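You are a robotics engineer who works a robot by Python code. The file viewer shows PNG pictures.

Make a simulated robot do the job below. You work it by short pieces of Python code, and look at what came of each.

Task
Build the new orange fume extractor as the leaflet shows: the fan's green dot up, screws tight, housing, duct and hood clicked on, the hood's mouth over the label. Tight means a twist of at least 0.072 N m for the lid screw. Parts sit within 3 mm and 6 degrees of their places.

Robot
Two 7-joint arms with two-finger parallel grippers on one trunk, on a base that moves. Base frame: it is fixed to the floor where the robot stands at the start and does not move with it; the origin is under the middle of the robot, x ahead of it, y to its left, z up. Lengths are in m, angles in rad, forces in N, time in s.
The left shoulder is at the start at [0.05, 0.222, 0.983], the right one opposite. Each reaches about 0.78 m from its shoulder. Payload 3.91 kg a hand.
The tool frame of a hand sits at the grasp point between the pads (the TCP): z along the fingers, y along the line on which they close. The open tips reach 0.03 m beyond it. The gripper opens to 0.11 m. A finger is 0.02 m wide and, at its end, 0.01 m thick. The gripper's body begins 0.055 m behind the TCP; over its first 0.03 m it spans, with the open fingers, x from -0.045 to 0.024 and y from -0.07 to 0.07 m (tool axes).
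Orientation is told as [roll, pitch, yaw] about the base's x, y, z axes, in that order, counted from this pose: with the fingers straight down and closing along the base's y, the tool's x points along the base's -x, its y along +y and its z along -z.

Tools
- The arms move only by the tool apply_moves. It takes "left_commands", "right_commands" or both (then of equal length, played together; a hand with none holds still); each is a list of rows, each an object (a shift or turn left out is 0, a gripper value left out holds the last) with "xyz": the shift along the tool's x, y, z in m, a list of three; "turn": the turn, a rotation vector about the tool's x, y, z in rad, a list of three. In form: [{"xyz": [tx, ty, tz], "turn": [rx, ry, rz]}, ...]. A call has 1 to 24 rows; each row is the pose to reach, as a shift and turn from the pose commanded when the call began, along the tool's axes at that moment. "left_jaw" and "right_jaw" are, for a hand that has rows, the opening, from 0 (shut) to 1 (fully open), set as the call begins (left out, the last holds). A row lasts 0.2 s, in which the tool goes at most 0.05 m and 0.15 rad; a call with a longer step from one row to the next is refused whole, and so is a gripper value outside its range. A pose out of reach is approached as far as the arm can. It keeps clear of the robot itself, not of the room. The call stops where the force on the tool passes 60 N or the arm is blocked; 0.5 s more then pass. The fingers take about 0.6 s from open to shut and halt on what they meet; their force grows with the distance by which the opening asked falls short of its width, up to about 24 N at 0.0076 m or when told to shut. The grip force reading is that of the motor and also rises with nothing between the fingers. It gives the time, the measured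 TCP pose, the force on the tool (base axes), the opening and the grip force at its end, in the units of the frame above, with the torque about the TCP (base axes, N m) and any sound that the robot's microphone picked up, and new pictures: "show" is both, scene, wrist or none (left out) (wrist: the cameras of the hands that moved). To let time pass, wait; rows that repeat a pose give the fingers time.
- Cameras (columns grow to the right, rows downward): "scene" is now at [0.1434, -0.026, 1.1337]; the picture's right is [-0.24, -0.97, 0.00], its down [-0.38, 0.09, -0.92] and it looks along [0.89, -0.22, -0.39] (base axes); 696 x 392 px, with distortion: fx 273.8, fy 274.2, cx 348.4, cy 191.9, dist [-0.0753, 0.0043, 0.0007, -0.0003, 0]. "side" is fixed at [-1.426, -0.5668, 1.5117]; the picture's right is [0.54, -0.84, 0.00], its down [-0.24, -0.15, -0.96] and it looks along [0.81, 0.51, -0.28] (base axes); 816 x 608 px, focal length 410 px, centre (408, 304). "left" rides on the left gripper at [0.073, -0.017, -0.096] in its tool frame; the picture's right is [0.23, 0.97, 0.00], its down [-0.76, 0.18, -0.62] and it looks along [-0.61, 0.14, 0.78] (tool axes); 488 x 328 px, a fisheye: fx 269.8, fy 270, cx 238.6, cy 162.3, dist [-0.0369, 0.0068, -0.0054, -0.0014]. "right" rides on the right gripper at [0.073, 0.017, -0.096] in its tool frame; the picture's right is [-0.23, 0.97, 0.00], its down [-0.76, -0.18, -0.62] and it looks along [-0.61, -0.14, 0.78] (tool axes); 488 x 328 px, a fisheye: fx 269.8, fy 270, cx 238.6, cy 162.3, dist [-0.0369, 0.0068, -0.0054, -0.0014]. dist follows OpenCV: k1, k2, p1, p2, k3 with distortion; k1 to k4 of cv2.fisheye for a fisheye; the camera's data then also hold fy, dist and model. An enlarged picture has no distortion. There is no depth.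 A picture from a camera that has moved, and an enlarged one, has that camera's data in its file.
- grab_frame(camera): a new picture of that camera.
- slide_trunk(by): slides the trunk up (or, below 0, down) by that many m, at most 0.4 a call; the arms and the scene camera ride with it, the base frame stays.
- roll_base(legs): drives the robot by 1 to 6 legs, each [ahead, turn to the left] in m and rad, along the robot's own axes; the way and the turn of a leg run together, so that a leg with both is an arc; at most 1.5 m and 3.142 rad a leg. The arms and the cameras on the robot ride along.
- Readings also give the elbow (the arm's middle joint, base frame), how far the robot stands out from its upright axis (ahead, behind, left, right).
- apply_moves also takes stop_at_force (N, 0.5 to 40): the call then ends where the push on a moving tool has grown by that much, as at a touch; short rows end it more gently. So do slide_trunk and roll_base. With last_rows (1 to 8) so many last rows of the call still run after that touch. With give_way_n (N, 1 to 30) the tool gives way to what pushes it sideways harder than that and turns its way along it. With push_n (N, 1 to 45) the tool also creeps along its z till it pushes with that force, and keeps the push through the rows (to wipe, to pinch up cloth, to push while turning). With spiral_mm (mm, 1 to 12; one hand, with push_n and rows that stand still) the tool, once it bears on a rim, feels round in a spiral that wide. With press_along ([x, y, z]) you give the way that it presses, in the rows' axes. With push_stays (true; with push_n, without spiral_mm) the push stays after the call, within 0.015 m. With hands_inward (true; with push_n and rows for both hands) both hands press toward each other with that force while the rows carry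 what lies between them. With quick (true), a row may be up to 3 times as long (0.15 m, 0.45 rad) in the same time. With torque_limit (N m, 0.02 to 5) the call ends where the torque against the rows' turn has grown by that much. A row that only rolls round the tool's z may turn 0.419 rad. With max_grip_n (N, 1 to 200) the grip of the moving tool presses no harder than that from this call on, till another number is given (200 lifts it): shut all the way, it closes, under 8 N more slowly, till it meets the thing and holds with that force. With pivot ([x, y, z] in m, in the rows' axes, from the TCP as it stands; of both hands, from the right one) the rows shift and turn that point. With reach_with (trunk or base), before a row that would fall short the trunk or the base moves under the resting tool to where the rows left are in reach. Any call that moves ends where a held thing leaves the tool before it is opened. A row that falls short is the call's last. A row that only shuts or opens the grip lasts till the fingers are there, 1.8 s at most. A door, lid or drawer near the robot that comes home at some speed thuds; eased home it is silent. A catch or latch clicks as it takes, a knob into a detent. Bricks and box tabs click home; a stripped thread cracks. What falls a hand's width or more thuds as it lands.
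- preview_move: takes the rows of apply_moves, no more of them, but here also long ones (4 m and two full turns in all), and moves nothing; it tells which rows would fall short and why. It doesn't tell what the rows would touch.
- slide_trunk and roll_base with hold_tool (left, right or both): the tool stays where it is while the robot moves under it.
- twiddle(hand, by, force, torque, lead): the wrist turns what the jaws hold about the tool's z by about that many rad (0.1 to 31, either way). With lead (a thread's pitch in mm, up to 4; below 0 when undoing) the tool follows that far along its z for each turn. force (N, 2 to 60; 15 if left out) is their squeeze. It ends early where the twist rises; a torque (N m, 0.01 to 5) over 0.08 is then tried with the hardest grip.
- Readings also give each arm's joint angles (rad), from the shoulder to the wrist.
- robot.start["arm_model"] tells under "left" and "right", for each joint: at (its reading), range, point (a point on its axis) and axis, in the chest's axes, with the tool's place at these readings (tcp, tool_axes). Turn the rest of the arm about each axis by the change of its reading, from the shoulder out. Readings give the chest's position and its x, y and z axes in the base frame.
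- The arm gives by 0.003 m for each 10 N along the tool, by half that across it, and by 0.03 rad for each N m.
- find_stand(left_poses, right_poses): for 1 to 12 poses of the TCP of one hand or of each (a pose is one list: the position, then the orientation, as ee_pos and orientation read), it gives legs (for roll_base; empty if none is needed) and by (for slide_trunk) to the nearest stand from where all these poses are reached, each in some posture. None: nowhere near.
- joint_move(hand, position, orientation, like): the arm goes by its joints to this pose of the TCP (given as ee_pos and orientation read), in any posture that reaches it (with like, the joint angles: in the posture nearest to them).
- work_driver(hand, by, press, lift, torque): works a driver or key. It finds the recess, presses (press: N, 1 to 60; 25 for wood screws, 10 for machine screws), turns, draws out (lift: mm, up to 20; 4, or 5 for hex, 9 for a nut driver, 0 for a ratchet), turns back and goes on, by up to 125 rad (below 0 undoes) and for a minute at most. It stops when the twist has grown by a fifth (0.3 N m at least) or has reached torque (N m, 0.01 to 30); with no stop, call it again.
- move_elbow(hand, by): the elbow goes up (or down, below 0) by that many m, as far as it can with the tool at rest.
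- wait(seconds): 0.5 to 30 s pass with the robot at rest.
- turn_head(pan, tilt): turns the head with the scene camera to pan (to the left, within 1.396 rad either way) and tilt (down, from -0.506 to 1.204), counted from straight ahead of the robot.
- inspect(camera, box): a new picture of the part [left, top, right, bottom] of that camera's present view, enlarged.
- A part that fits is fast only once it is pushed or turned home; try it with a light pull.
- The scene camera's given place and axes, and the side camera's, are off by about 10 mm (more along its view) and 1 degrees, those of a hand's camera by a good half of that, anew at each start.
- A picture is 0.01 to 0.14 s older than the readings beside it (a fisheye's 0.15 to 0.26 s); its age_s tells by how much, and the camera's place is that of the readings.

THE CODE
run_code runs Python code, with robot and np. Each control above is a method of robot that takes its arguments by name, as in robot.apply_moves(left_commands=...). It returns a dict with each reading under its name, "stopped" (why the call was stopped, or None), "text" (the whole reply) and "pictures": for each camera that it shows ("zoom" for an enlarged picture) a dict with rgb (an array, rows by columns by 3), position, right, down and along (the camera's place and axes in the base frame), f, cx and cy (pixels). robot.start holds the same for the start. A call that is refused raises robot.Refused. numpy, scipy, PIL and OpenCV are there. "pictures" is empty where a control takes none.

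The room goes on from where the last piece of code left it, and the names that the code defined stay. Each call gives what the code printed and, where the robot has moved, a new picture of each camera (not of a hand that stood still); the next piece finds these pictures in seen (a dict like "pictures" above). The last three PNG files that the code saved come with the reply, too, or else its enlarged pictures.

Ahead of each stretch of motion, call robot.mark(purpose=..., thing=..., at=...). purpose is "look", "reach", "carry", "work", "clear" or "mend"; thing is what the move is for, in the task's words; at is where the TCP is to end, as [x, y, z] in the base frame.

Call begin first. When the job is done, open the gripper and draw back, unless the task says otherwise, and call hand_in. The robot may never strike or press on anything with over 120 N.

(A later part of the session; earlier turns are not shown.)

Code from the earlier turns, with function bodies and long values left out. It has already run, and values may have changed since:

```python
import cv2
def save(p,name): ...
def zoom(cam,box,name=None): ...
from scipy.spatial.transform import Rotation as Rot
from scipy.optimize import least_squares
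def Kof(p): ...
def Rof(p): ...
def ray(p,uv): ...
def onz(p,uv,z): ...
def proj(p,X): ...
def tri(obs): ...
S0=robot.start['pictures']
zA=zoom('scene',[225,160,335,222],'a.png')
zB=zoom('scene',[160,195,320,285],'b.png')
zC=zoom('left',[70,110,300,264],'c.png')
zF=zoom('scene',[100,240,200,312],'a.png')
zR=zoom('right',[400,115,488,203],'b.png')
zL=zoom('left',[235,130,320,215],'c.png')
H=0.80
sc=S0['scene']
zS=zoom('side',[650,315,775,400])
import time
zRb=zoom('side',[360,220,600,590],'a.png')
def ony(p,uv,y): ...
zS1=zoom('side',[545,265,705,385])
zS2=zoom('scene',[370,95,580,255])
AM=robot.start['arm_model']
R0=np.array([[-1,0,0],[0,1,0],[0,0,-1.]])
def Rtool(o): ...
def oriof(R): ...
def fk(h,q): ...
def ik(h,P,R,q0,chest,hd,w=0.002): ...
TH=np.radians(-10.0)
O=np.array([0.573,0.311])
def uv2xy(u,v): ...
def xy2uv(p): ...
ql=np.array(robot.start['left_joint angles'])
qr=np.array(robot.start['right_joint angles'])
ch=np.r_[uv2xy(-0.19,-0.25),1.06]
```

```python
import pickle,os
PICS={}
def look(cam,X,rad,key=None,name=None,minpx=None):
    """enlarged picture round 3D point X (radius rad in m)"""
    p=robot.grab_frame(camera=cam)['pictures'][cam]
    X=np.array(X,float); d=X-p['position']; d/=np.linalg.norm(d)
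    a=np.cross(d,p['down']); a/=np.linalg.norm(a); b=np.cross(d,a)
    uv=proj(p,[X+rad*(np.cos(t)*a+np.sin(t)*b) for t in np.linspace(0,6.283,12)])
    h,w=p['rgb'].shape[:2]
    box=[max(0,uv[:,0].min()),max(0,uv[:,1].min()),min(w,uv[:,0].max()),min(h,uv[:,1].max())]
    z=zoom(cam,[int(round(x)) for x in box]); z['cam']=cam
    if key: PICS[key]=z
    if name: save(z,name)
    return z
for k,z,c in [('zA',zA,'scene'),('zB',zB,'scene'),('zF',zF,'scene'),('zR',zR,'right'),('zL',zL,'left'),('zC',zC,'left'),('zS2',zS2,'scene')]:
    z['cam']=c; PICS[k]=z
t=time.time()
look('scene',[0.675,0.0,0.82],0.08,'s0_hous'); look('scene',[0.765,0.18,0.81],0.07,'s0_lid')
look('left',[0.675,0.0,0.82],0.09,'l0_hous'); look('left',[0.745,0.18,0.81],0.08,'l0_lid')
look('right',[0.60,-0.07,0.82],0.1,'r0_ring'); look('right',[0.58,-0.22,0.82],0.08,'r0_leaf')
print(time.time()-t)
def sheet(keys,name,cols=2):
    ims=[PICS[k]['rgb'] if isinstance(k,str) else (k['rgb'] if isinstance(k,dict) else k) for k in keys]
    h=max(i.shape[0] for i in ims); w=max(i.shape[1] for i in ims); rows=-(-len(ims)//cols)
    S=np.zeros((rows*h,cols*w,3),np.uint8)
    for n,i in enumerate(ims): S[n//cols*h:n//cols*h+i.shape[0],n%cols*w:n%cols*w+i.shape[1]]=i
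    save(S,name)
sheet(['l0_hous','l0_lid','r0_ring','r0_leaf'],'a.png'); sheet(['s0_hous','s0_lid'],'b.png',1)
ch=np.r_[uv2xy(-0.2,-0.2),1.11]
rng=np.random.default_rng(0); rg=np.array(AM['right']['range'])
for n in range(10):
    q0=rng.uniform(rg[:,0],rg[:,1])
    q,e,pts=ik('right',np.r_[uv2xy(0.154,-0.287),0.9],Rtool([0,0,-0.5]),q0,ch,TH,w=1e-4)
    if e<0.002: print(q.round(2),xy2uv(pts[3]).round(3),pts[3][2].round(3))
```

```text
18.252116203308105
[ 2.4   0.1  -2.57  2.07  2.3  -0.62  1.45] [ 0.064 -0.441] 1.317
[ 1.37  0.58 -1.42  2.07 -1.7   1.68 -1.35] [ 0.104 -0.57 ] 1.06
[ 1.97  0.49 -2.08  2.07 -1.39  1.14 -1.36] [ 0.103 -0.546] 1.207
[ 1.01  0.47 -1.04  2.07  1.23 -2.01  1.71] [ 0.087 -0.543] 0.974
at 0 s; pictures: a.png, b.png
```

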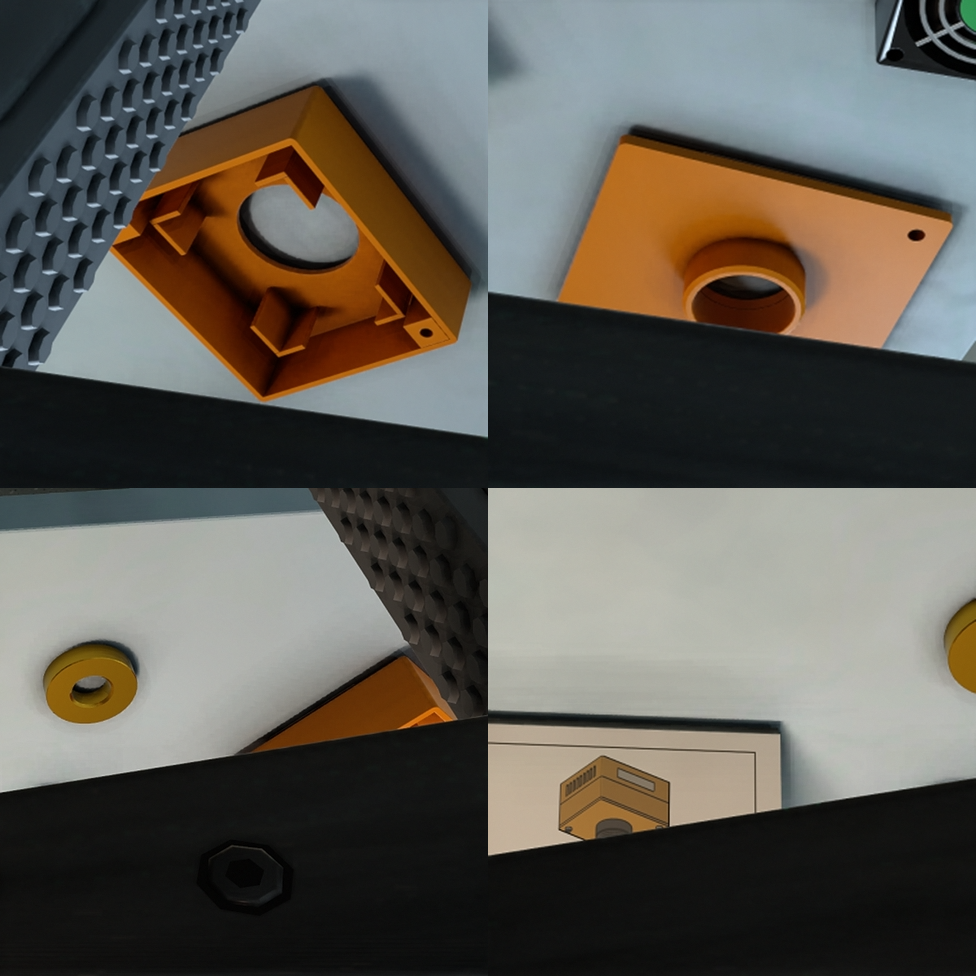

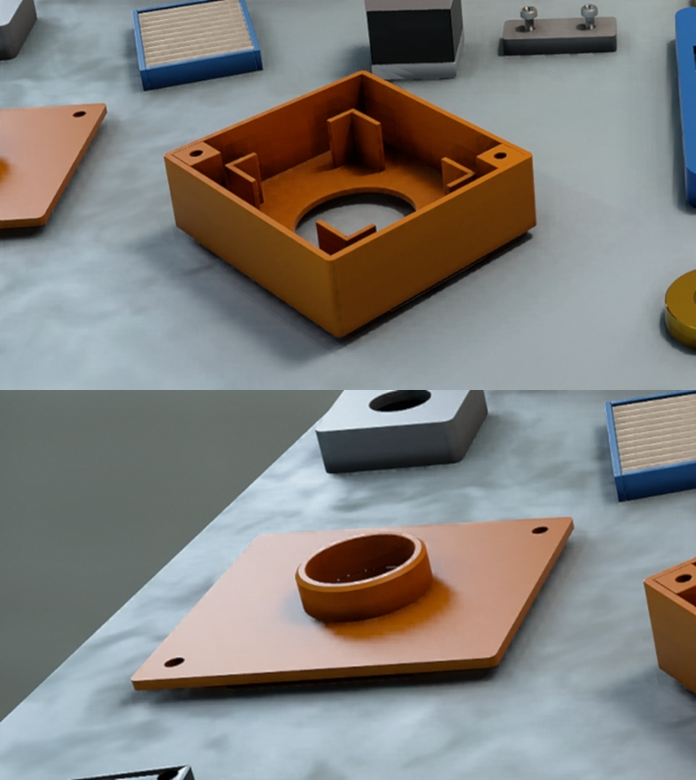

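```python
ST={}
def upd(r,pr=True):
    global ST
    for k,v in r.items():
        if k not in('pictures',): ST[k]=v
    if pr: brief(r)
    return r
def brief(r):
    import re
    L=[l for l in r['text'].split('\n') if not re.match(r'(chest axes|stands out|trunk travel|head pan)',l)]
    print('stopped:',r.get('stopped')); print('\n'.join(L))
upd(robot.start,False)
A=uv2xy(-0.2,-0.2)
def arcs(x,legs):
    x=np.array(x,float)
    for s,t in legs:
        if abs(t)<1e-9: x[:2]+=s*np.array([np.cos(x[2]),np.sin(x[2])])
        else:
            R=s/t; x[:2]+=R*np.array([np.sin(x[2]+t)-np.sin(x[2]),np.cos(x[2])-np.cos(x[2]+t)]); x[2]+=t
    return x
x0=ST['robot x, y, heading']
def f(p): return arcs(x0,[[p[0]*p[1],p[1]],[p[0]*(p[1]+x0[2]-TH),-(p[1]+x0[2]-TH)]])[:2]-A
p=least_squares(f,[0.2,0.9]).x
legs=[[float(p[0]*p[1]),float(p[1])],[float(p[0]*(p[1]+x0[2]-TH)),float(-(p[1]+x0[2]-TH))]]
print(legs,A)
robot.mark(purpose='reach',thing='fan and base tray',at=[0.61,0.229,0.84])
upd(robot.slide_trunk(by=0.13),False)
upd(robot.roll_base(legs=legs),False); print(ST['stopped'])
r=upd(robot.turn_head(pan=-0.05,tilt=0.92))
print(r['text'])
```

```text
[[0.17813772964303975, 0.908015711270815], [0.21257439894787575, -1.083548636470248]] [0.3413 0.1488]
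stopped in leg 2: the robot was blocked (the scanner: something stands in the base's way); the commanded pose is now the measured one
stopped: None
time: 12.9
left_ee_pos: [0.6941, 0.2829, 1.2237]
left_orientation: [0.0, 0.0, 0.006]
left_ft_force: [-0.3, -0.7, 0.3]
left_ft_torque: [0.0, 0.01, 0.0]
left_grip_width: 0.1102
left_grasp_force: 0.0
left_joint angles: [2.238, 0.524, -1.473, 1.492, -0.981, 2.011, -2.007]
left_elbow: [0.5686, 0.5055, 1.2796]
right_ee_pos: [0.5931, -0.036, 1.2233]
right_orientation: [0.001, -0.001, 0.002]
right_ft_force: [-0.5, -0.1, 0.2]
right_ft_torque: [-0.01, -0.03, -0.01]
right_grip_width: 0.1099
right_grasp_force: 0.0
right_joint angles: [-0.157, 2.429, 0.922, 1.869, -0.55, 1.751, -2.244]
right_elbow: [0.4096, -0.2518, 1.3423]
robot x, y, heading: [0.3087, 0.1548, 0.008]
chest position: [0.311, 0.154, 1.1135]
stops so far: 1
time: 12.9
left_ee_pos: [0.6941, 0.2829, 1.2237]
left_orientation: [0.0, 0.0, 0.006]
left_ft_force: [-0.3, -0.7, 0.3]
left_ft_torque: [0.0, 0.01, 0.0]
left_grip_width: 0.1102
left_grasp_force: 0.0
left_joint angles: [2.238, 0.524, -1.473, 1.492, -0.981, 2.011, -2.007]
left_elbow: [0.5686, 0.5055, 1.2796]
right_ee_pos: [0.5931, -0.036, 1.2233]
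right_orientation: [0.001, -0.001, 0.002]
right_ft_force: [-0.5, -0.1, 0.2]
right_ft_torque: [-0.01, -0.03, -0.01]
right_grip_width: 0.1099
right_grasp_force: 0.0
right_joint angles: [-0.157, 2.429, 0.922, 1.869, -0.55, 1.751, -2.244]
right_elbow: [0.4096, -0.2518, 1.3423]
trunk travel left (down, up): [-0.356, 0.127]
robot x, y, heading: [0.3087, 0.1548, 0.008]
stands out: [0.428, 0.293, 0.419, 0.477]
chest position: [0.311, 0.154, 1.1135]
chest axes: [[1.0, 0.0031, 0.0], [-0.0031, 1.0, 0.0], [0.0, 0.0, 1.0]]
head pan, tilt: [-0.052, 0.92]
stops so far: 1
at 13 s; pictures: scene, right, left, side
```

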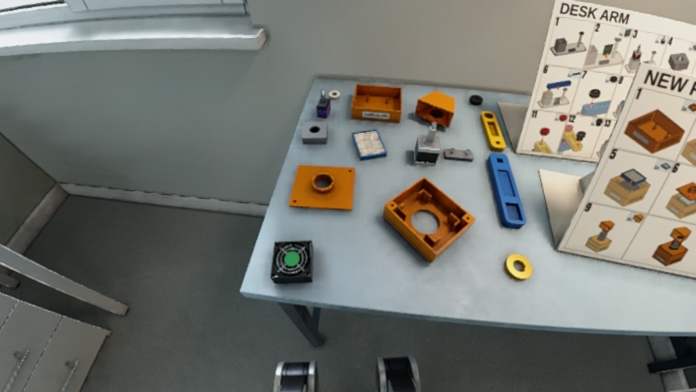

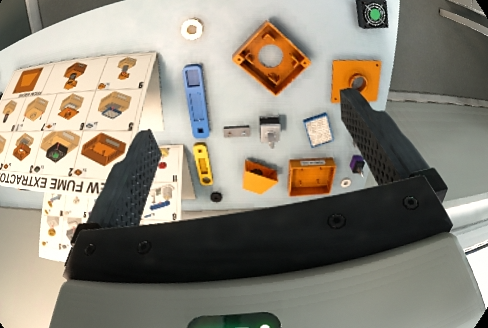

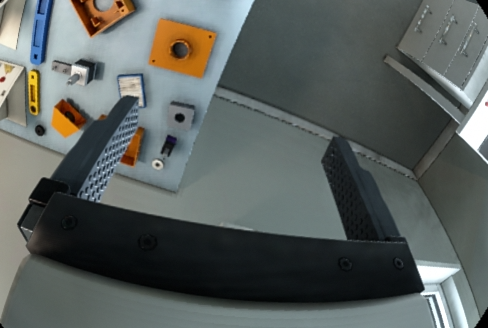

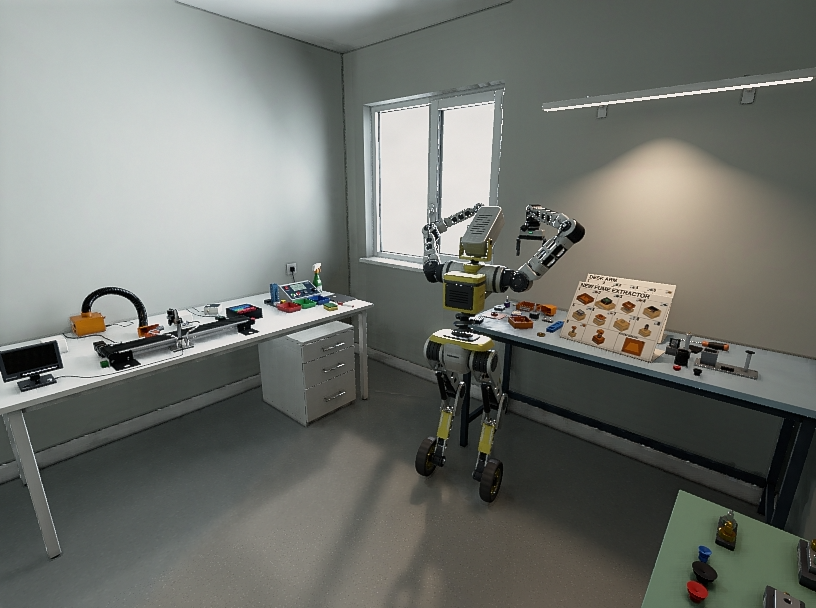

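```python
T={'fan':([0.611,0.229,0.815],0.05),'lid':([0.764,0.179,0.81],0.078),'hous':([0.675,0.001,0.82],0.08),'hepa':([0.871,0.082,0.81],0.055),
   'tray':([1.008,0.05,0.82],0.075),'hood':([0.97,-0.085,0.83],0.06),'scr':([0.83,-0.07,0.82],0.075)}
for k,(X,rad) in T.items():
    look('scene',X,rad*1.1,'s1_'+k)
    look('right',X,rad*1.1,'r1_'+k)
for k in ['lid','hous','hepa','scr','hood']:
    look('left',T[k][0],T[k][1]*1.1,'l1_'+k)
for k in PICS:
    if '1_' in k: print(k,PICS[k]['rgb'].shape,round(PICS[k]['f']))
sheet(['s1_fan','s1_lid','s1_hous','s1_hepa','s1_tray','s1_hood'],'a.png',3)
sheet(['r1_fan','r1_lid','r1_hous','r1_hepa','r1_tray','r1_hood'],'b.png',3)
sheet(['l1_lid','l1_hous','l1_hepa','l1_scr','r1_scr','s1_scr'],'c.png',3)
```

```text
s1_fan (390, 696, 3) 1444
r1_fan (488, 488, 3) 1341
s1_lid (390, 696, 3) 1192
r1_lid (488, 488, 3) 1205
s1_hous (390, 696, 3) 1014
r1_hous (488, 488, 3) 1197
s1_hepa (390, 696, 3) 1886
r1_hepa (488, 488, 3) 1820
s1_tray (390, 696, 3) 1493
r1_tray (488, 488, 3) 1820
s1_hood (390, 696, 3) 1782
r1_hood (488, 488, 3) 1820
s1_scr (390, 696, 3) 1296
r1_scr (488, 488, 3) 1728
l1_lid (488, 488, 3) 1111
l1_hous (488, 488, 3) 830
l1_hepa (488, 488, 3) 1784
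l1_scr (488, 488, 3) 888
l1_hood (488, 488, 3) 1446
at 13 s; pictures: b.png
```

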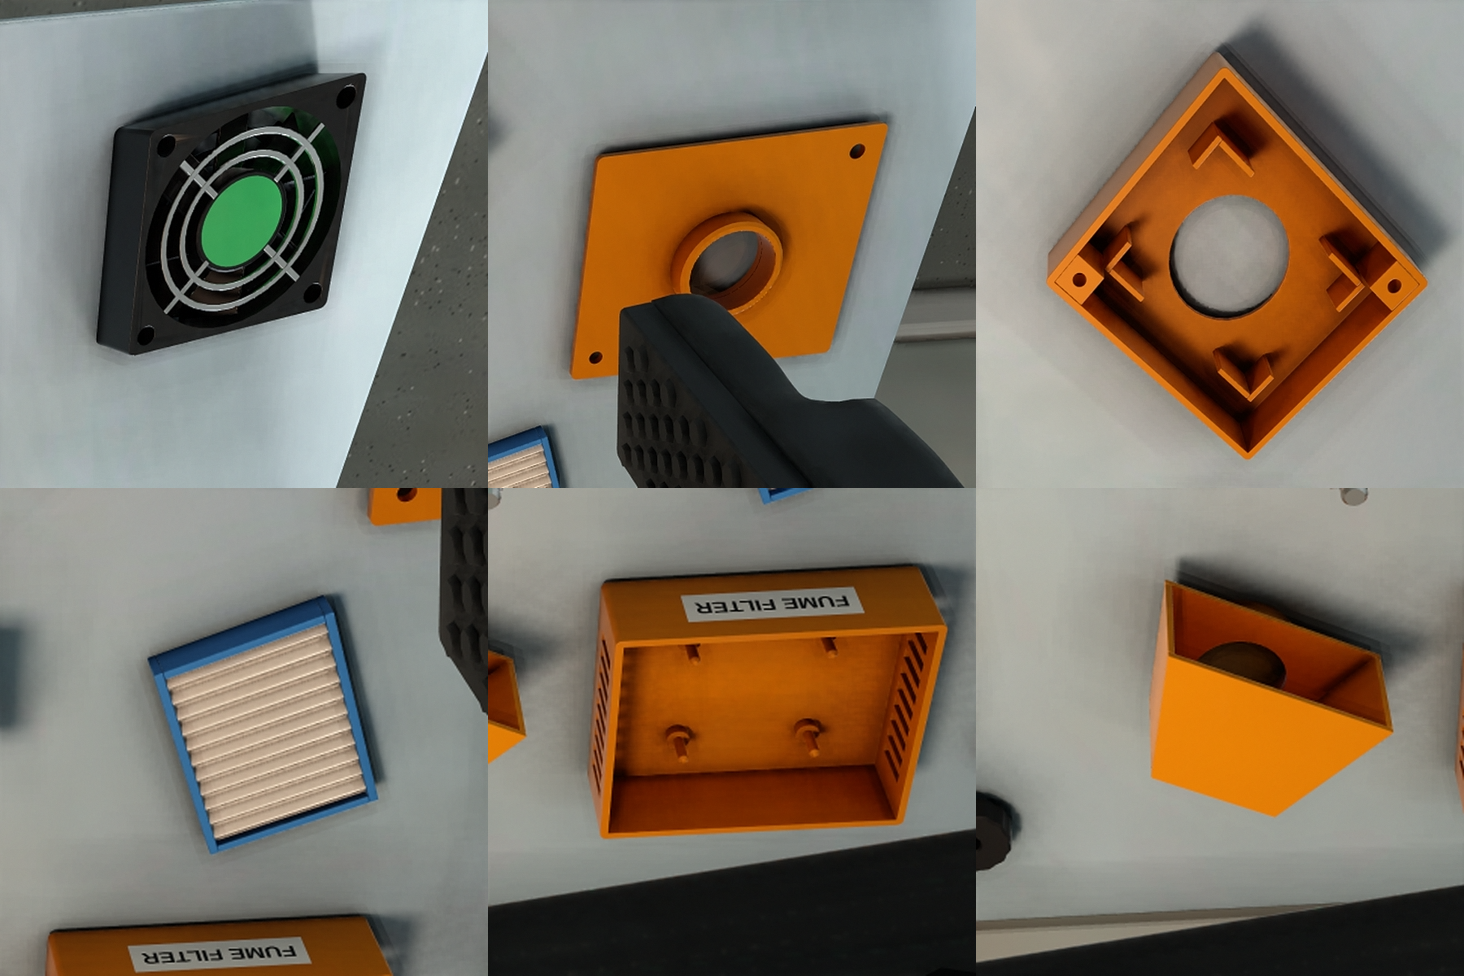

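View /workdir/runs/start0/c.png

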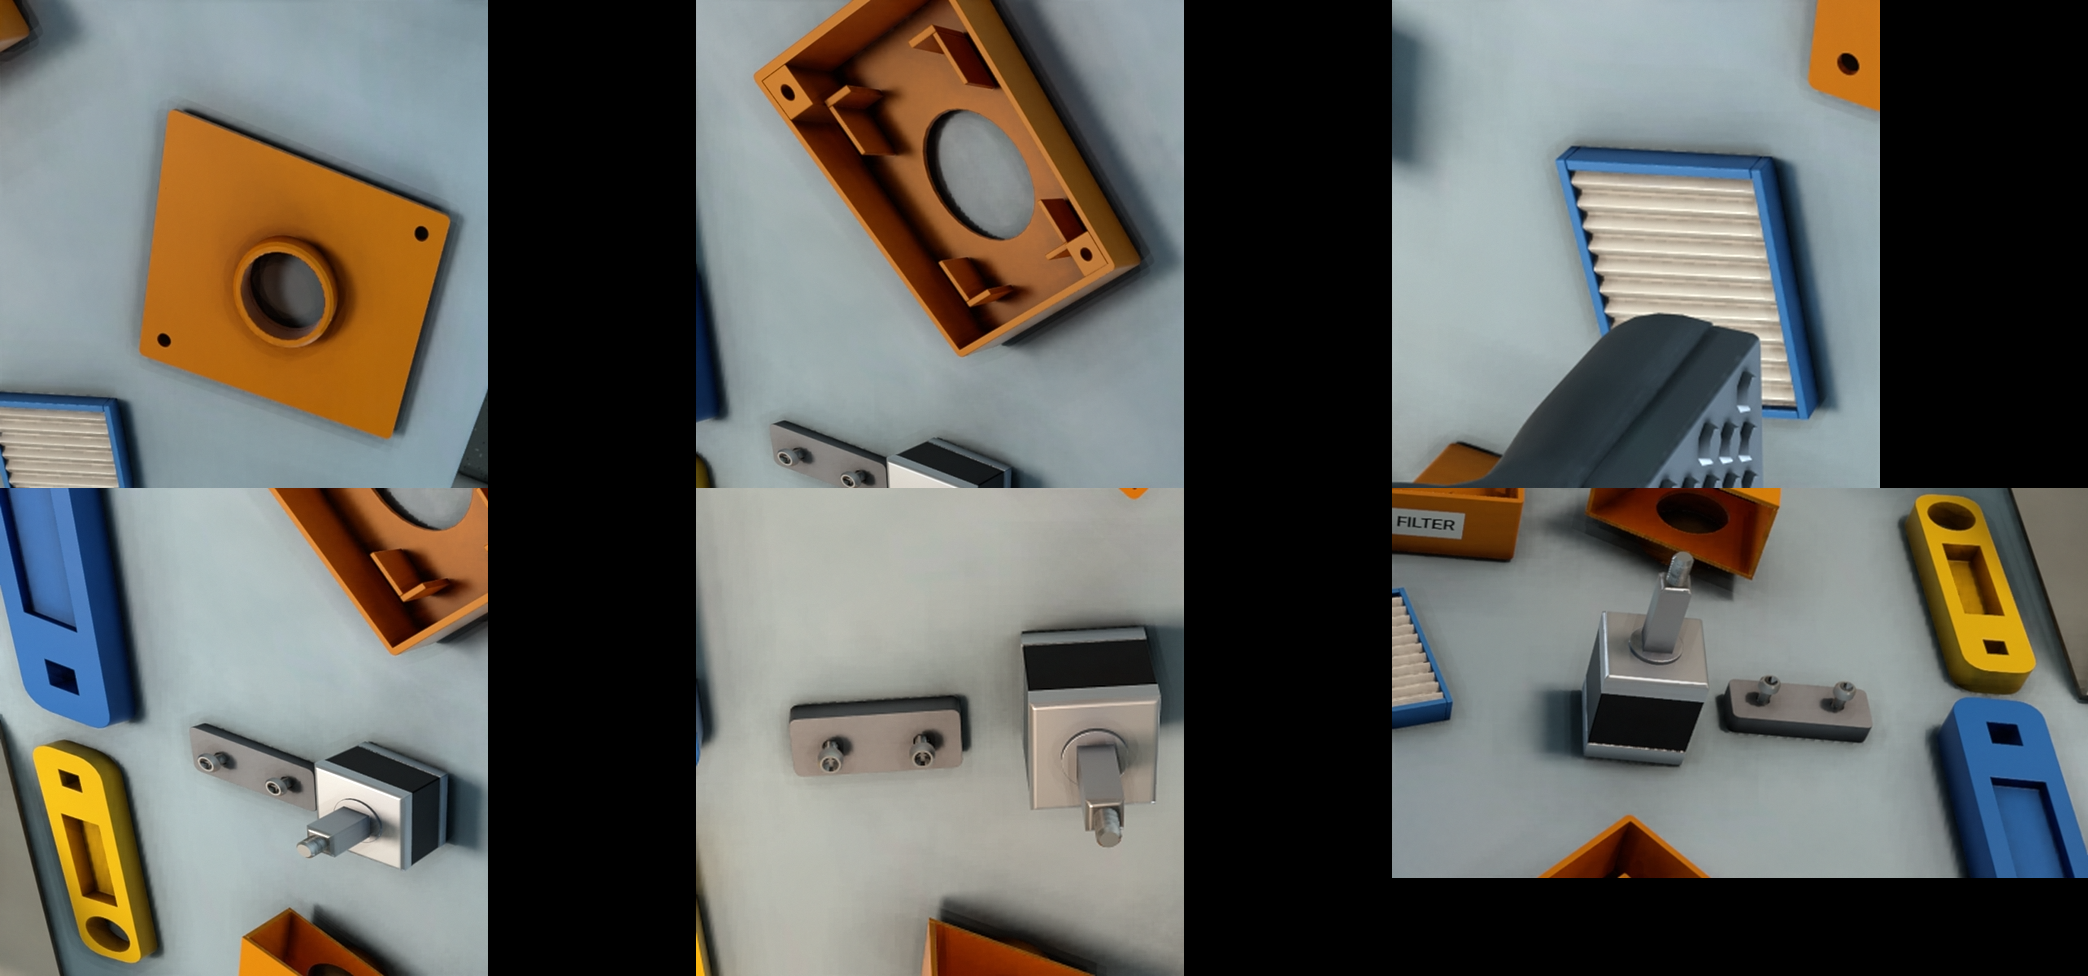

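```python
sheet(['s1_fan','s1_lid','s1_hous','s1_hepa','s1_tray','s1_hood'],'a.png',2)
```

```text
at 13 s; pictures: a.png
```

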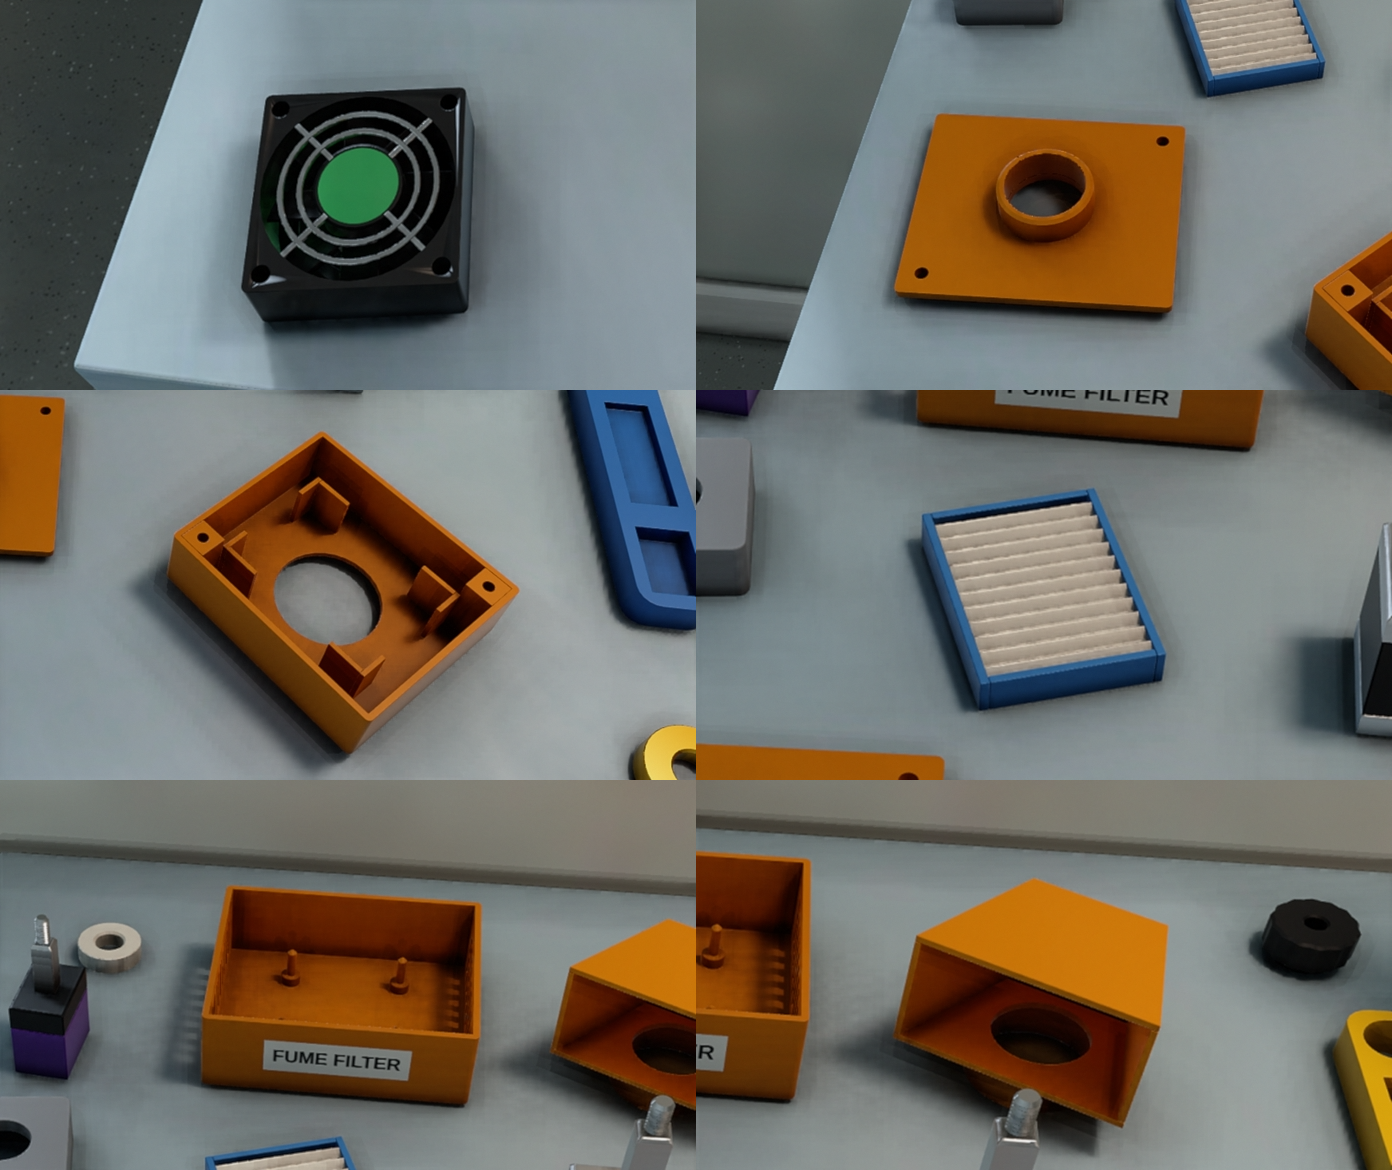

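```python
from scipy import ndimage as ndi
CAL={c:np.zeros(6) for c in('scene','left','right')}
NU={}
def sid(p): return (p['cam'],)+tuple(np.round(p['position'],4))
def cor(p,cal=None,nu=None):
    cal=CAL[p['cam']] if cal is None else cal
    if nu is None: nu=NU.get(sid(p),np.zeros(6))
    R=Rof(p); U,_,V=np.linalg.svd(R); R=U@V
    q=dict(p); q['position']=p['position']+R@(cal[:3]+nu[:3]); R2=R@Rot.from_rotvec(cal[3:]+nu[3:]).as_matrix()
    q['right'],q['down'],q['along']=R2.T; return q
def pj(q,X):
    c=(np.array(X,float).reshape(-1,3)-q['position'])@Rof(q)
    return np.c_[q['f']*c[:,0]/c[:,2]+q['cx'],q['f']*c[:,1]/c[:,2]+q['cy']]
def blob(key,uv,r=14,green=False):
    im=PICS[key]['rgb'].astype(float); x,y=int(round(uv[0])),int(round(uv[1]))
    x0,y0=max(0,x-r),max(0,y-r); s=im[y0:y+r+1,x0:x+r+1]
    g=s[...,1]-0.5*(s[...,0]+s[...,2]) if green else -s[...,0]
    c=g[y-y0,x-x0]; bg=np.median(np.r_[g[0],g[-1],g[:,0],g[:,-1]])
    m=g>(c+bg)/2; L,_=ndi.label(m); m=ndi.binary_fill_holes(L==L[y-y0,x-x0]); yy,xx=np.nonzero(m)
    return (xx.mean()+x0,yy.mean()+y0)
OBS=[]
def ob(key,sig=1.5,**pts):
    for n,uv in pts.items():
        s=sig
        if n[:2] in('LH','HH'): uv=blob(key,uv,18); s=0.6
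        if n=='FD': uv=blob(key,uv,60,True); s=0.6
        OBS.append((key,n,np.array(uv,float),s))
ob('s1_fan',FD=(358,186),F4=(281,106),F3=(448,101),F1=(260,274),F2=(441,265))
ob('s1_lid',LH1=(225,273),LH2=(466,141)); ob('s1_hous',HH1=(203,148),HH2=(488,196))
ob('s1_hepa',PBL=(225,124),PBR=(397,99),PFR=(469,260),PFL=(282,291))
ob('s1_tray',TL=(263,260),TR=(412,271),BR=(408,301),BL=(264,288))
ob('s1_hood',OFL=(221,156),OBL=(338,99),OBR=(472,145),OFR=(465,245)); ob('s1_scr',SC1=(377,193),SC2=(453,200))
ob('r1_fan',FD=(241,221),F1=(346,96),F2=(166,146),F3=(146,335),F4=(312,292))
ob('r1_lid',LH1=(369,150),LH2=(107,357)); ob('r1_hous',HH1=(418,286),HH2=(103,280))
ob('r1_hepa',PFL=(334,123),PFR=(153,187),PBR=(211,365),PBL=(377,311))
ob('r1_tray',TL=(376,125),TR=(199,134),BR=(193,108),BL=(367,99))
ob('r1_hood',OFL=(417,244),OFR=(191,167),OBR=(176,290),OBL=(300,328)); ob('r1_scr',SC1=(226,268),SC2=(135,274))
ob('l1_lid',LH1=(421,233),LH2=(164,340)); ob('l1_hous',HH1=(390,254),HH2=(91,92))
ob('l1_hepa',PFR=(164,159),PBL=(417,418)); ob('l1_scr',SC1=(274,299),SC2=(205,276))
ob('s0_hous',HH1=(196,153),HH2=(499,155)); ob('s0_lid',LH1=(175,272),LH2=(540,140))
ob('l0_hous',HH1=(426,332)); ob('l0_lid',LH1=(428,235))
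ob('zF',FD=(388,130),F1=(277,186),F2=(439,164),F4=(341,97),F3=(487,79))
ob('zL',FD=(160,265),F1=(259,222),F2=(109,194),F3=(71,307),F4=(212,331))
ob('zR',FD=(213,256),F1=(267,221),F2=(188,237),F4=(237,274))
ob('zA',TL=(138,171),TR=(268,167),BR=(270,195),BL=(141,199),OFL=(392,92),OBL=(485,66),OBR=(567,77),OFR=(543,118),PFL=(79,322),PFR=(219,297),PBR=(198,231),PBL=(69,252),SC1=(536,250),SC2=(608,248))
PT={}
def BA(verbose=True,snu=(0.0004,0.0015)):
    names=sorted({o[1] for o in OBS}); sids=sorted({sid(PICS[o[0]]) for o in OBS}); cams=list(CAL)
    for n in names:
        if n not in PT: PT[n]=tri([(cor(PICS[o[0]]),o[2]) for o in OBS if o[1]==n])[0]
    x0=np.r_[np.concatenate([CAL[c] for c in cams]),np.concatenate([NU.get(s,np.zeros(6)) for s in sids]),np.concatenate([PT[n] for n in names])]
    keys=sorted({o[0] for o in OBS})
    def un(x): return dict(zip(cams,x[:18].reshape(3,6))),dict(zip(sids,x[18:18+6*len(sids)].reshape(-1,6))),dict(zip(names,x[18+6*len(sids):].reshape(-1,3)))
    def f(x):
        C,N,P=un(x); Q={k:cor(PICS[k],C[PICS[k]['cam']],N[sid(PICS[k])]) for k in keys}
        r=[(pj(Q[k],P[n])[0]-uv)/s for k,n,uv,s in OBS]
        r+= [C['scene']/([0.007,0.007,0.012]+[0.012]*3),C['left']/([0.004]*3+[0.007]*3),C['right']/([0.004]*3+[0.007]*3)]
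        r+=[N[s]/([snu[0]]*3+[snu[1]]*3) for s in sids]
        return np.concatenate(r)
    s=least_squares(f,x0,x_scale=0.001,loss='soft_l1',f_scale=2)
    C,N,P=un(s.x); CAL.update(C); NU.update(N); PT.update(P)
    sd=np.sqrt(np.diag(np.linalg.inv(s.jac.T@s.jac)))
    res=s.fun[:2*len(OBS)].reshape(-1,2)
    if verbose:
        print('rms',res.std())
        for i,c in enumerate(cams): print(c,(C[c]*1000).round(1),'sd',(sd[6*i:6*i+6]*1000).round(1))
        for o,r in zip(OBS,res):
            if np.abs(r).max()>2.5: print('  big',o[0],o[1],r*o[3])
        for k in sids: print(k,(N[k]*1000).round(1))
    return sd
BA()
for n in PT: print(n,PT[n])
```

```text
rms 0.42837204877972973
scene [-1.  -6.7  2.  -8.5 -8.8 -5.9] sd [2.9 2.  2.  3.5 3.  2.6]
left [ 1.9 -0.6 -0.7  4.4 -0.7 -0.5] sd [2.8 2.2 1.9 2.8 3.8 2.5]
right [-3.8  1.6 -2.9 -4.   2.   4.5] sd [2.9 2.3 2.3 3.5 3.6 2.7]
('left', np.float64(0.3097), np.float64(0.1107), np.float64(1.1879)) [ 0.  -0.   0.   0.3  0.1 -0.1]
('left', np.float64(0.6195), np.float64(0.2655), np.float64(1.3191)) [-0.   0.  -0.  -0.1 -0.1  0.1]
('right', np.float64(0.2091), np.float64(-0.1738), np.float64(1.1888)) [-0.   0.1  0.  -0.8  0.   0.9]
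('right', np.float64(0.5209), np.float64(-0.0199), np.float64(1.3189)) [-0.  -0.1 -0.   0.6  0.1 -0.7]
('scene', np.float64(0.1434), np.float64(-0.026), np.float64(1.1337)) [ 0.   0.1 -0.1  0.1 -0.2  0. ]
('scene', np.float64(0.4345), np.float64(0.1497), np.float64(1.2138)) [-0.  -0.1  0.1 -0.2  0.1 -0.1]
BL [0.9641 0.0985 0.8101]
BR [0.9539 0.0374 0.8098]
F1 [0.5869 0.2564 0.8227]
F2 [0.5874 0.2065 0.8223]
F3 [0.6371 0.2069 0.8228]
F4 [0.6369 0.2565 0.8231]
FD [0.6119 0.2317 0.8224]
HH1 [0.6944 0.0681 0.8363]
HH2 [ 0.6636 -0.0526  0.8366]
LH1 [0.7305 0.2387 0.8063]
LH2 [0.7992 0.1346 0.8064]
OBL [ 0.9999 -0.0738  0.8532]
OBR [ 0.9701 -0.1133  0.8537]
OFL [ 0.9677 -0.026   0.8537]
OFR [ 0.915  -0.0956  0.8537]
PBL [0.9102 0.1255 0.8085]
PBR [0.9202 0.0692 0.8086]
PFL [0.8344 0.112  0.8089]
PFR [0.844  0.0551 0.8094]
SC1 [ 0.8406 -0.0818  0.8184]
SC2 [ 0.8356 -0.1134  0.8185]
TL [0.9653 0.0985 0.8237]
TR [0.9544 0.0369 0.8243]
at 13 s; pictures: none, as the robot has not moved
```

```python
def seg(a,b,n=14,m=0.08):
    t=np.linspace(m,1-m,n)[:,None]; return np.array(a)*(1-t)+np.array(b)*t
def rect(L,W,z,n=14,m=0.08):
    c=[(-L/2,-W/2,z),(L/2,-W/2,z),(L/2,W/2,z),(-L/2,W/2,z)]
    return [seg(c[i],c[(i+1)%4],n,m) for i in range(4)]
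def circ(x,y,z,r,n=24,a0=0,a1=2*np.pi):
    t=np.linspace(a0,a1,n,endpoint=False); return np.c_[x+r*np.cos(t),y+r*np.sin(t),np.full(n,z)]
def place(cs,x,y,z,yaw,rx=0,ry=0):
    R=Rot.from_euler('xyz',[rx,ry,yaw]).as_matrix(); return [c@R.T+[x,y,z] for c in cs]
_G={}
def smooth(p):
    k=id(p['rgb'])
    if k not in _G: _G[k]=(p['rgb'],cv2.GaussianBlur(np.sqrt(p['rgb'].astype(np.float32)+8)*16,(0,0),0.8))
    return _G[k][1]
def findedges(p,q,cs,R,thr=3.0):
    im=smooth(p); h,w=im.shape[:2]; U=[];N=[]
    for c in cs:
        u=pj(q,c); t=np.gradient(u,axis=0); t/=np.linalg.norm(t,axis=1)[:,None]+1e-12; U.append(u); N.append(np.c_[-t[:,1],t[:,0]])
    U=np.vstack(U);N=np.vstack(N); T=np.c_[N[:,1],-N[:,0]]; s=np.arange(-R-1,R+1.01,0.5)
    prof=0
    for dt in(-1.5,0,1.5):
        xy=(U[:,None]+s[None,:,None]*N[:,None]+dt*T[:,None]).astype(np.float32)
        prof=prof+cv2.remap(im,xy[...,0],xy[...,1],cv2.INTER_LINEAR,borderMode=cv2.BORDER_REPLICATE)/3
    g=np.linalg.norm(prof[:,2:]-prof[:,:-2],axis=2); ss=s[1:-1]
    pk=np.zeros_like(g); pk[:,1:-1]=np.where((g[:,1:-1]>=g[:,2:])&(g[:,1:-1]>=g[:,:-2]),g[:,1:-1],0)
    i=np.argmax(np.sqrt(pk)*np.exp(-0.5*(ss/(0.7*R))**2),axis=1); i=np.clip(i,1,len(ss)-2); a=np.arange(len(U))
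    den=g[a,i-1]-2*g[a,i]+g[a,i+1]; off=ss[i]+0.5*np.clip(0.5*(g[a,i-1]-g[a,i+1])/np.where(den<0,den,-1e9),-1,1)
    ok=(pk[a,i]>thr)&(U[:,0]>R)&(U[:,0]<w-R)&(U[:,1]>R)&(U[:,1]<h-R)
    return U+off[:,None]*N,N,ok
def getp(k): return PICS[k] if isinstance(k,str) else k
def edgefit(model,par,free,keys,Rs=(6,4,3,2),pr=True,prior=None):
    par=dict(par); Q=[cor(getp(k)) for k in keys]
    for R in Rs:
        E=[findedges(getp(k),q,model(par,q),R) for k,q in zip(keys,Q)]
        def f(x):
            pp=dict(par); pp.update(zip(free,x)); r=[]
            for q,(U,N,ok) in zip(Q,E): r.append((((pj(q,np.vstack(model(pp,q)))-U)*N).sum(1))[ok])
            if prior: r.append(np.array([(pp[n]-m)/s for n,(m,s) in prior.items()]))
            return np.concatenate(r)
        s=least_squares(f,[par[n] for n in free],x_scale=0.001,loss='cauchy',f_scale=max(0.6,R/4)); par.update(zip(free,s.x))
    if pr: print({k:round(float(v),4) for k,v in par.items()},'n',len(s.fun),'med',np.median(np.abs(s.fun)).round(2))
    return par
def overlay(k,cs,col=(0,255,0),sc=1):
    p=getp(k); q=cor(p); im=p['rgb'].copy()
    if sc!=1: im=cv2.resize(im,None,fx=sc,fy=sc,interpolation=cv2.INTER_CUBIC)
    if callable(cs): cs=cs(q)
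    for c in cs:
        for u in (pj(q,c)+0.5)*sc-0.5:
            if np.all(np.abs(u)<1e4): cv2.circle(im,(int(round(u[0]*16)),int(round(u[1]*16))),16,col,-1,cv2.LINE_AA,4)
    return im
def clk(k,uv,z): return onz(cor(getp(k)),uv,z)
def tr(*a): return tri([(cor(getp(k)),uv) for k,uv in a])
print('tray FL',tr(('s1_tray',(202,237)),('r1_tray',(459,138))),'FR',tr(('s1_tray',(479,259)),('r1_tray',(124,155))),'BR',tr(('s1_tray',(482,123)),('r1_tray',(114,350))),'BL',tr(('s1_tray',(227,106)),('r1_tray',(415,336))))
print('pin tops',tr(('s1_tray',(292,172)),('r1_tray',(327,264))),tr(('s1_tray',(402,180)),('r1_tray',(195,269))))
print('standoff',tr(('s1_tray',(290,195)),('r1_tray',(321,245))),tr(('s1_tray',(400,204)),('r1_tray',(191,251))))
print('table corner',tr(('s1_fan',(75,367)),('zF',(88,303)),('zL',(425,168)),('zR',(333,171))))
print('motor top',tr(('s1_scr',(290,72)),('r1_scr',(412,347)),('l1_scr',(304,363))))
def m_hous(p,q=None):
    return place(rect(p['L'],p['W'],0)+rect(p['L']-2*p['t'],p['W']-2*p['t'],0,m=0.2)+[circ(s*p['hx'],s*p['hy'],0,p['hr'],12) for s in(1,-1)],p['x'],p['y'],p['z'],p['yaw'],p.get('rx',0),p.get('ry',0))
# part frame: x = long side (to the right seen from the front), y = toward the back
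c=(PT['HH1']+PT['HH2'])/2; d=PT['HH2']-PT['HH1']; print(np.arctan2(d[1],d[0]))
print(clk('r1_hous',[(455,285),(247,66),(72,284),(272,459)],0.8365))
```

```text
tray FL (array([0.9697, 0.1243, 0.8327]), [0.000123497892337506, 0.00012349789233751115]) FR (array([0.9535, 0.0097, 0.8297]), [0.0002737738011859118, 0.0002737738011858633]) BR (array([ 1.0462, -0.0051,  0.8341]), [0.0004578719872118124, 0.00045787198721141385]) BL (array([1.0674, 0.1085, 0.8324]), [0.0002848877937100831, 0.0002848877937097838])
pin tops (array([1.0363, 0.0802, 0.8178]), [5.657145383447202e-05, 5.6571453834490446e-05]) (array([1.0275, 0.0311, 0.8178]), [0.0003513588699841033, 0.00035135886998399404])
standoff (array([1.0379, 0.0806, 0.8051]), [0.0003896482542780906, 0.0003896482542783593]) (array([1.0289, 0.031 , 0.8053]), [0.0006596498355413141, 0.0006596498355412298])
table corner (array([0.5717, 0.3124, 0.7972]), [0.00037607875651371556, 0.00032988005755028567, 0.0004506276481921994, 0.0006310065601291718])
motor top (array([ 0.8364, -0.0244,  0.8903]), [0.00047302242639331673, 0.0005644222848906963, 0.001017974813416865])
-1.8204077863212285
[[ 0.6974  0.0823  0.8365]
 [ 0.6037  0.0136  0.8365]
 [ 0.6626 -0.0649  0.8365]
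 [ 0.7538  0.0017  0.8365]]
at 13 s; pictures: none, as the robot has not moved
```

```python
hous=dict(x=0.679,y=0.008,z=0.8365,yaw=np.radians(36.0-180),L=0.117,W=0.098,t=0.003,hx=0.048,hy=0.0395,hr=0.0023)
hous=edgefit(m_hous,hous,['x','y','z','yaw','L','W','t','hx','hy','hr'],['s1_hous','r1_hous','l1_hous','s0_hous','l0_hous'],Rs=(5,4,3,2,2))
def m_lid(p,q=None):
    return place(rect(p['L'],p['W'],0)+[circ(s*p['hx'],s*p['hy'],0,p['hr'],12) for s in(1,-1)]+[circ(0,0,p['ch'],p['ro']),circ(0,0,p['ch'],p['ri'])],p['x'],p['y'],p['z'],p['yaw'],p.get('rx',0),p.get('ry',0))
c=(PT['LH1']+PT['LH2'])/2; d=PT['LH2']-PT['LH1']
print('collar',tr(('s1_lid',(348,188)),('l1_lid',(283,295)),('r1_lid',(239,275))))
lid=dict(x=c[0],y=c[1],z=0.8064,yaw=np.arctan2(d[1],d[0])-np.arctan2(hous['hy'],hous['hx']),L=hous['L'],W=hous['W'],hx=hous['hx'],hy=hous['hy'],hr=0.0025,ch=0.012,ro=0.0195,ri=0.0165)
lid=edgefit(m_lid,lid,['x','y','z','yaw','L','W','hx','hy','hr','ch','ro','ri'],['s1_lid','r1_lid','l1_lid','s0_lid','l0_lid'],Rs=(5,4,3,2,2))
def m_tray(p,q=None):
    return place(rect(p['L'],p['W'],0)+rect(p['L']-2*p['t'],p['W']-2*p['t'],0),p['x'],p['y'],p['z'],p['yaw'],p.get('rx',0),p.get('ry',0))
tray=dict(x=1.0085,y=0.0597,z=0.8325,yaw=np.radians(-99.5),L=hous['L'],W=hous['W'],t=hous['t'])
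tray=edgefit(m_tray,tray,['x','y','z','yaw','L','W','t'],['s1_tray','r1_tray','zA'],Rs=(5,4,3,2,2))
def m_fan(p,q=None):
    return place(rect(p['L'],p['L'],0)+[circ(a*p['h'],b*p['h'],0,p['hr'],10) for a in(1,-1) for b in(1,-1)]+[circ(0,0,p['dz'],p['dr'])],p['x'],p['y'],p['z'],p['yaw'],p.get('rx',0),p.get('ry',0))
fan=dict(x=0.612,y=0.2316,z=0.8226,yaw=0.005,L=0.06,h=0.025,hr=0.0026,dz=0,dr=0.0115)
fan=edgefit(m_fan,fan,['x','y','z','yaw','L','h','hr','dz','dr'],['s1_fan','r1_fan','zF','zL','zR'],Rs=(5,4,3,2,2))
sheet([overlay('r1_hous',m_hous(hous)),overlay('l1_lid',m_lid(lid)),overlay('r1_tray',m_tray(tray)),overlay('r1_fan',m_fan(fan))],'a.png')
sheet([overlay('s1_hous',m_hous(hous)),overlay('s1_lid',m_lid(lid)),overlay('s1_tray',m_tray(tray)),overlay('s1_fan',m_fan(fan))],'b.png')
```

```text
{'x': 0.679, 'y': 0.0077, 'z': 0.8364, 'yaw': -2.514, 'L': 0.1153, 'W': 0.0993, 't': 0.0028, 'hx': 0.0479, 'hy': 0.0399, 'hr': 0.0025} n 657 med 0.23
collar (array([0.7662, 0.1865, 0.8166]), [0.000864082723740632, 0.0008909577560466689, 0.0013538946319399602])
{'x': 0.7648, 'y': 0.1868, 'z': 0.8064, 'yaw': -1.6811, 'L': 0.1159, 'W': 0.0998, 'hx': 0.048, 'hy': 0.0399, 'hr': 0.0027, 'ch': 0.014, 'ro': 0.0195, 'ri': 0.0174} n 553 med 0.23
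{'x': 1.0082, 'y': 0.0597, 'z': 0.8332, 'yaw': -1.7368, 'L': 0.1153, 'W': 0.0993, 't': 0.0028} n 336 med 0.28
{'x': 0.6121, 'y': 0.2316, 'z': 0.8225, 'yaw': 0.0053, 'L': 0.0597, 'h': 0.025, 'hr': 0.0025, 'dz': 0.0001, 'dr': 0.0115} n 585 med 0.31
at 13 s; pictures: a.png, b.png
```

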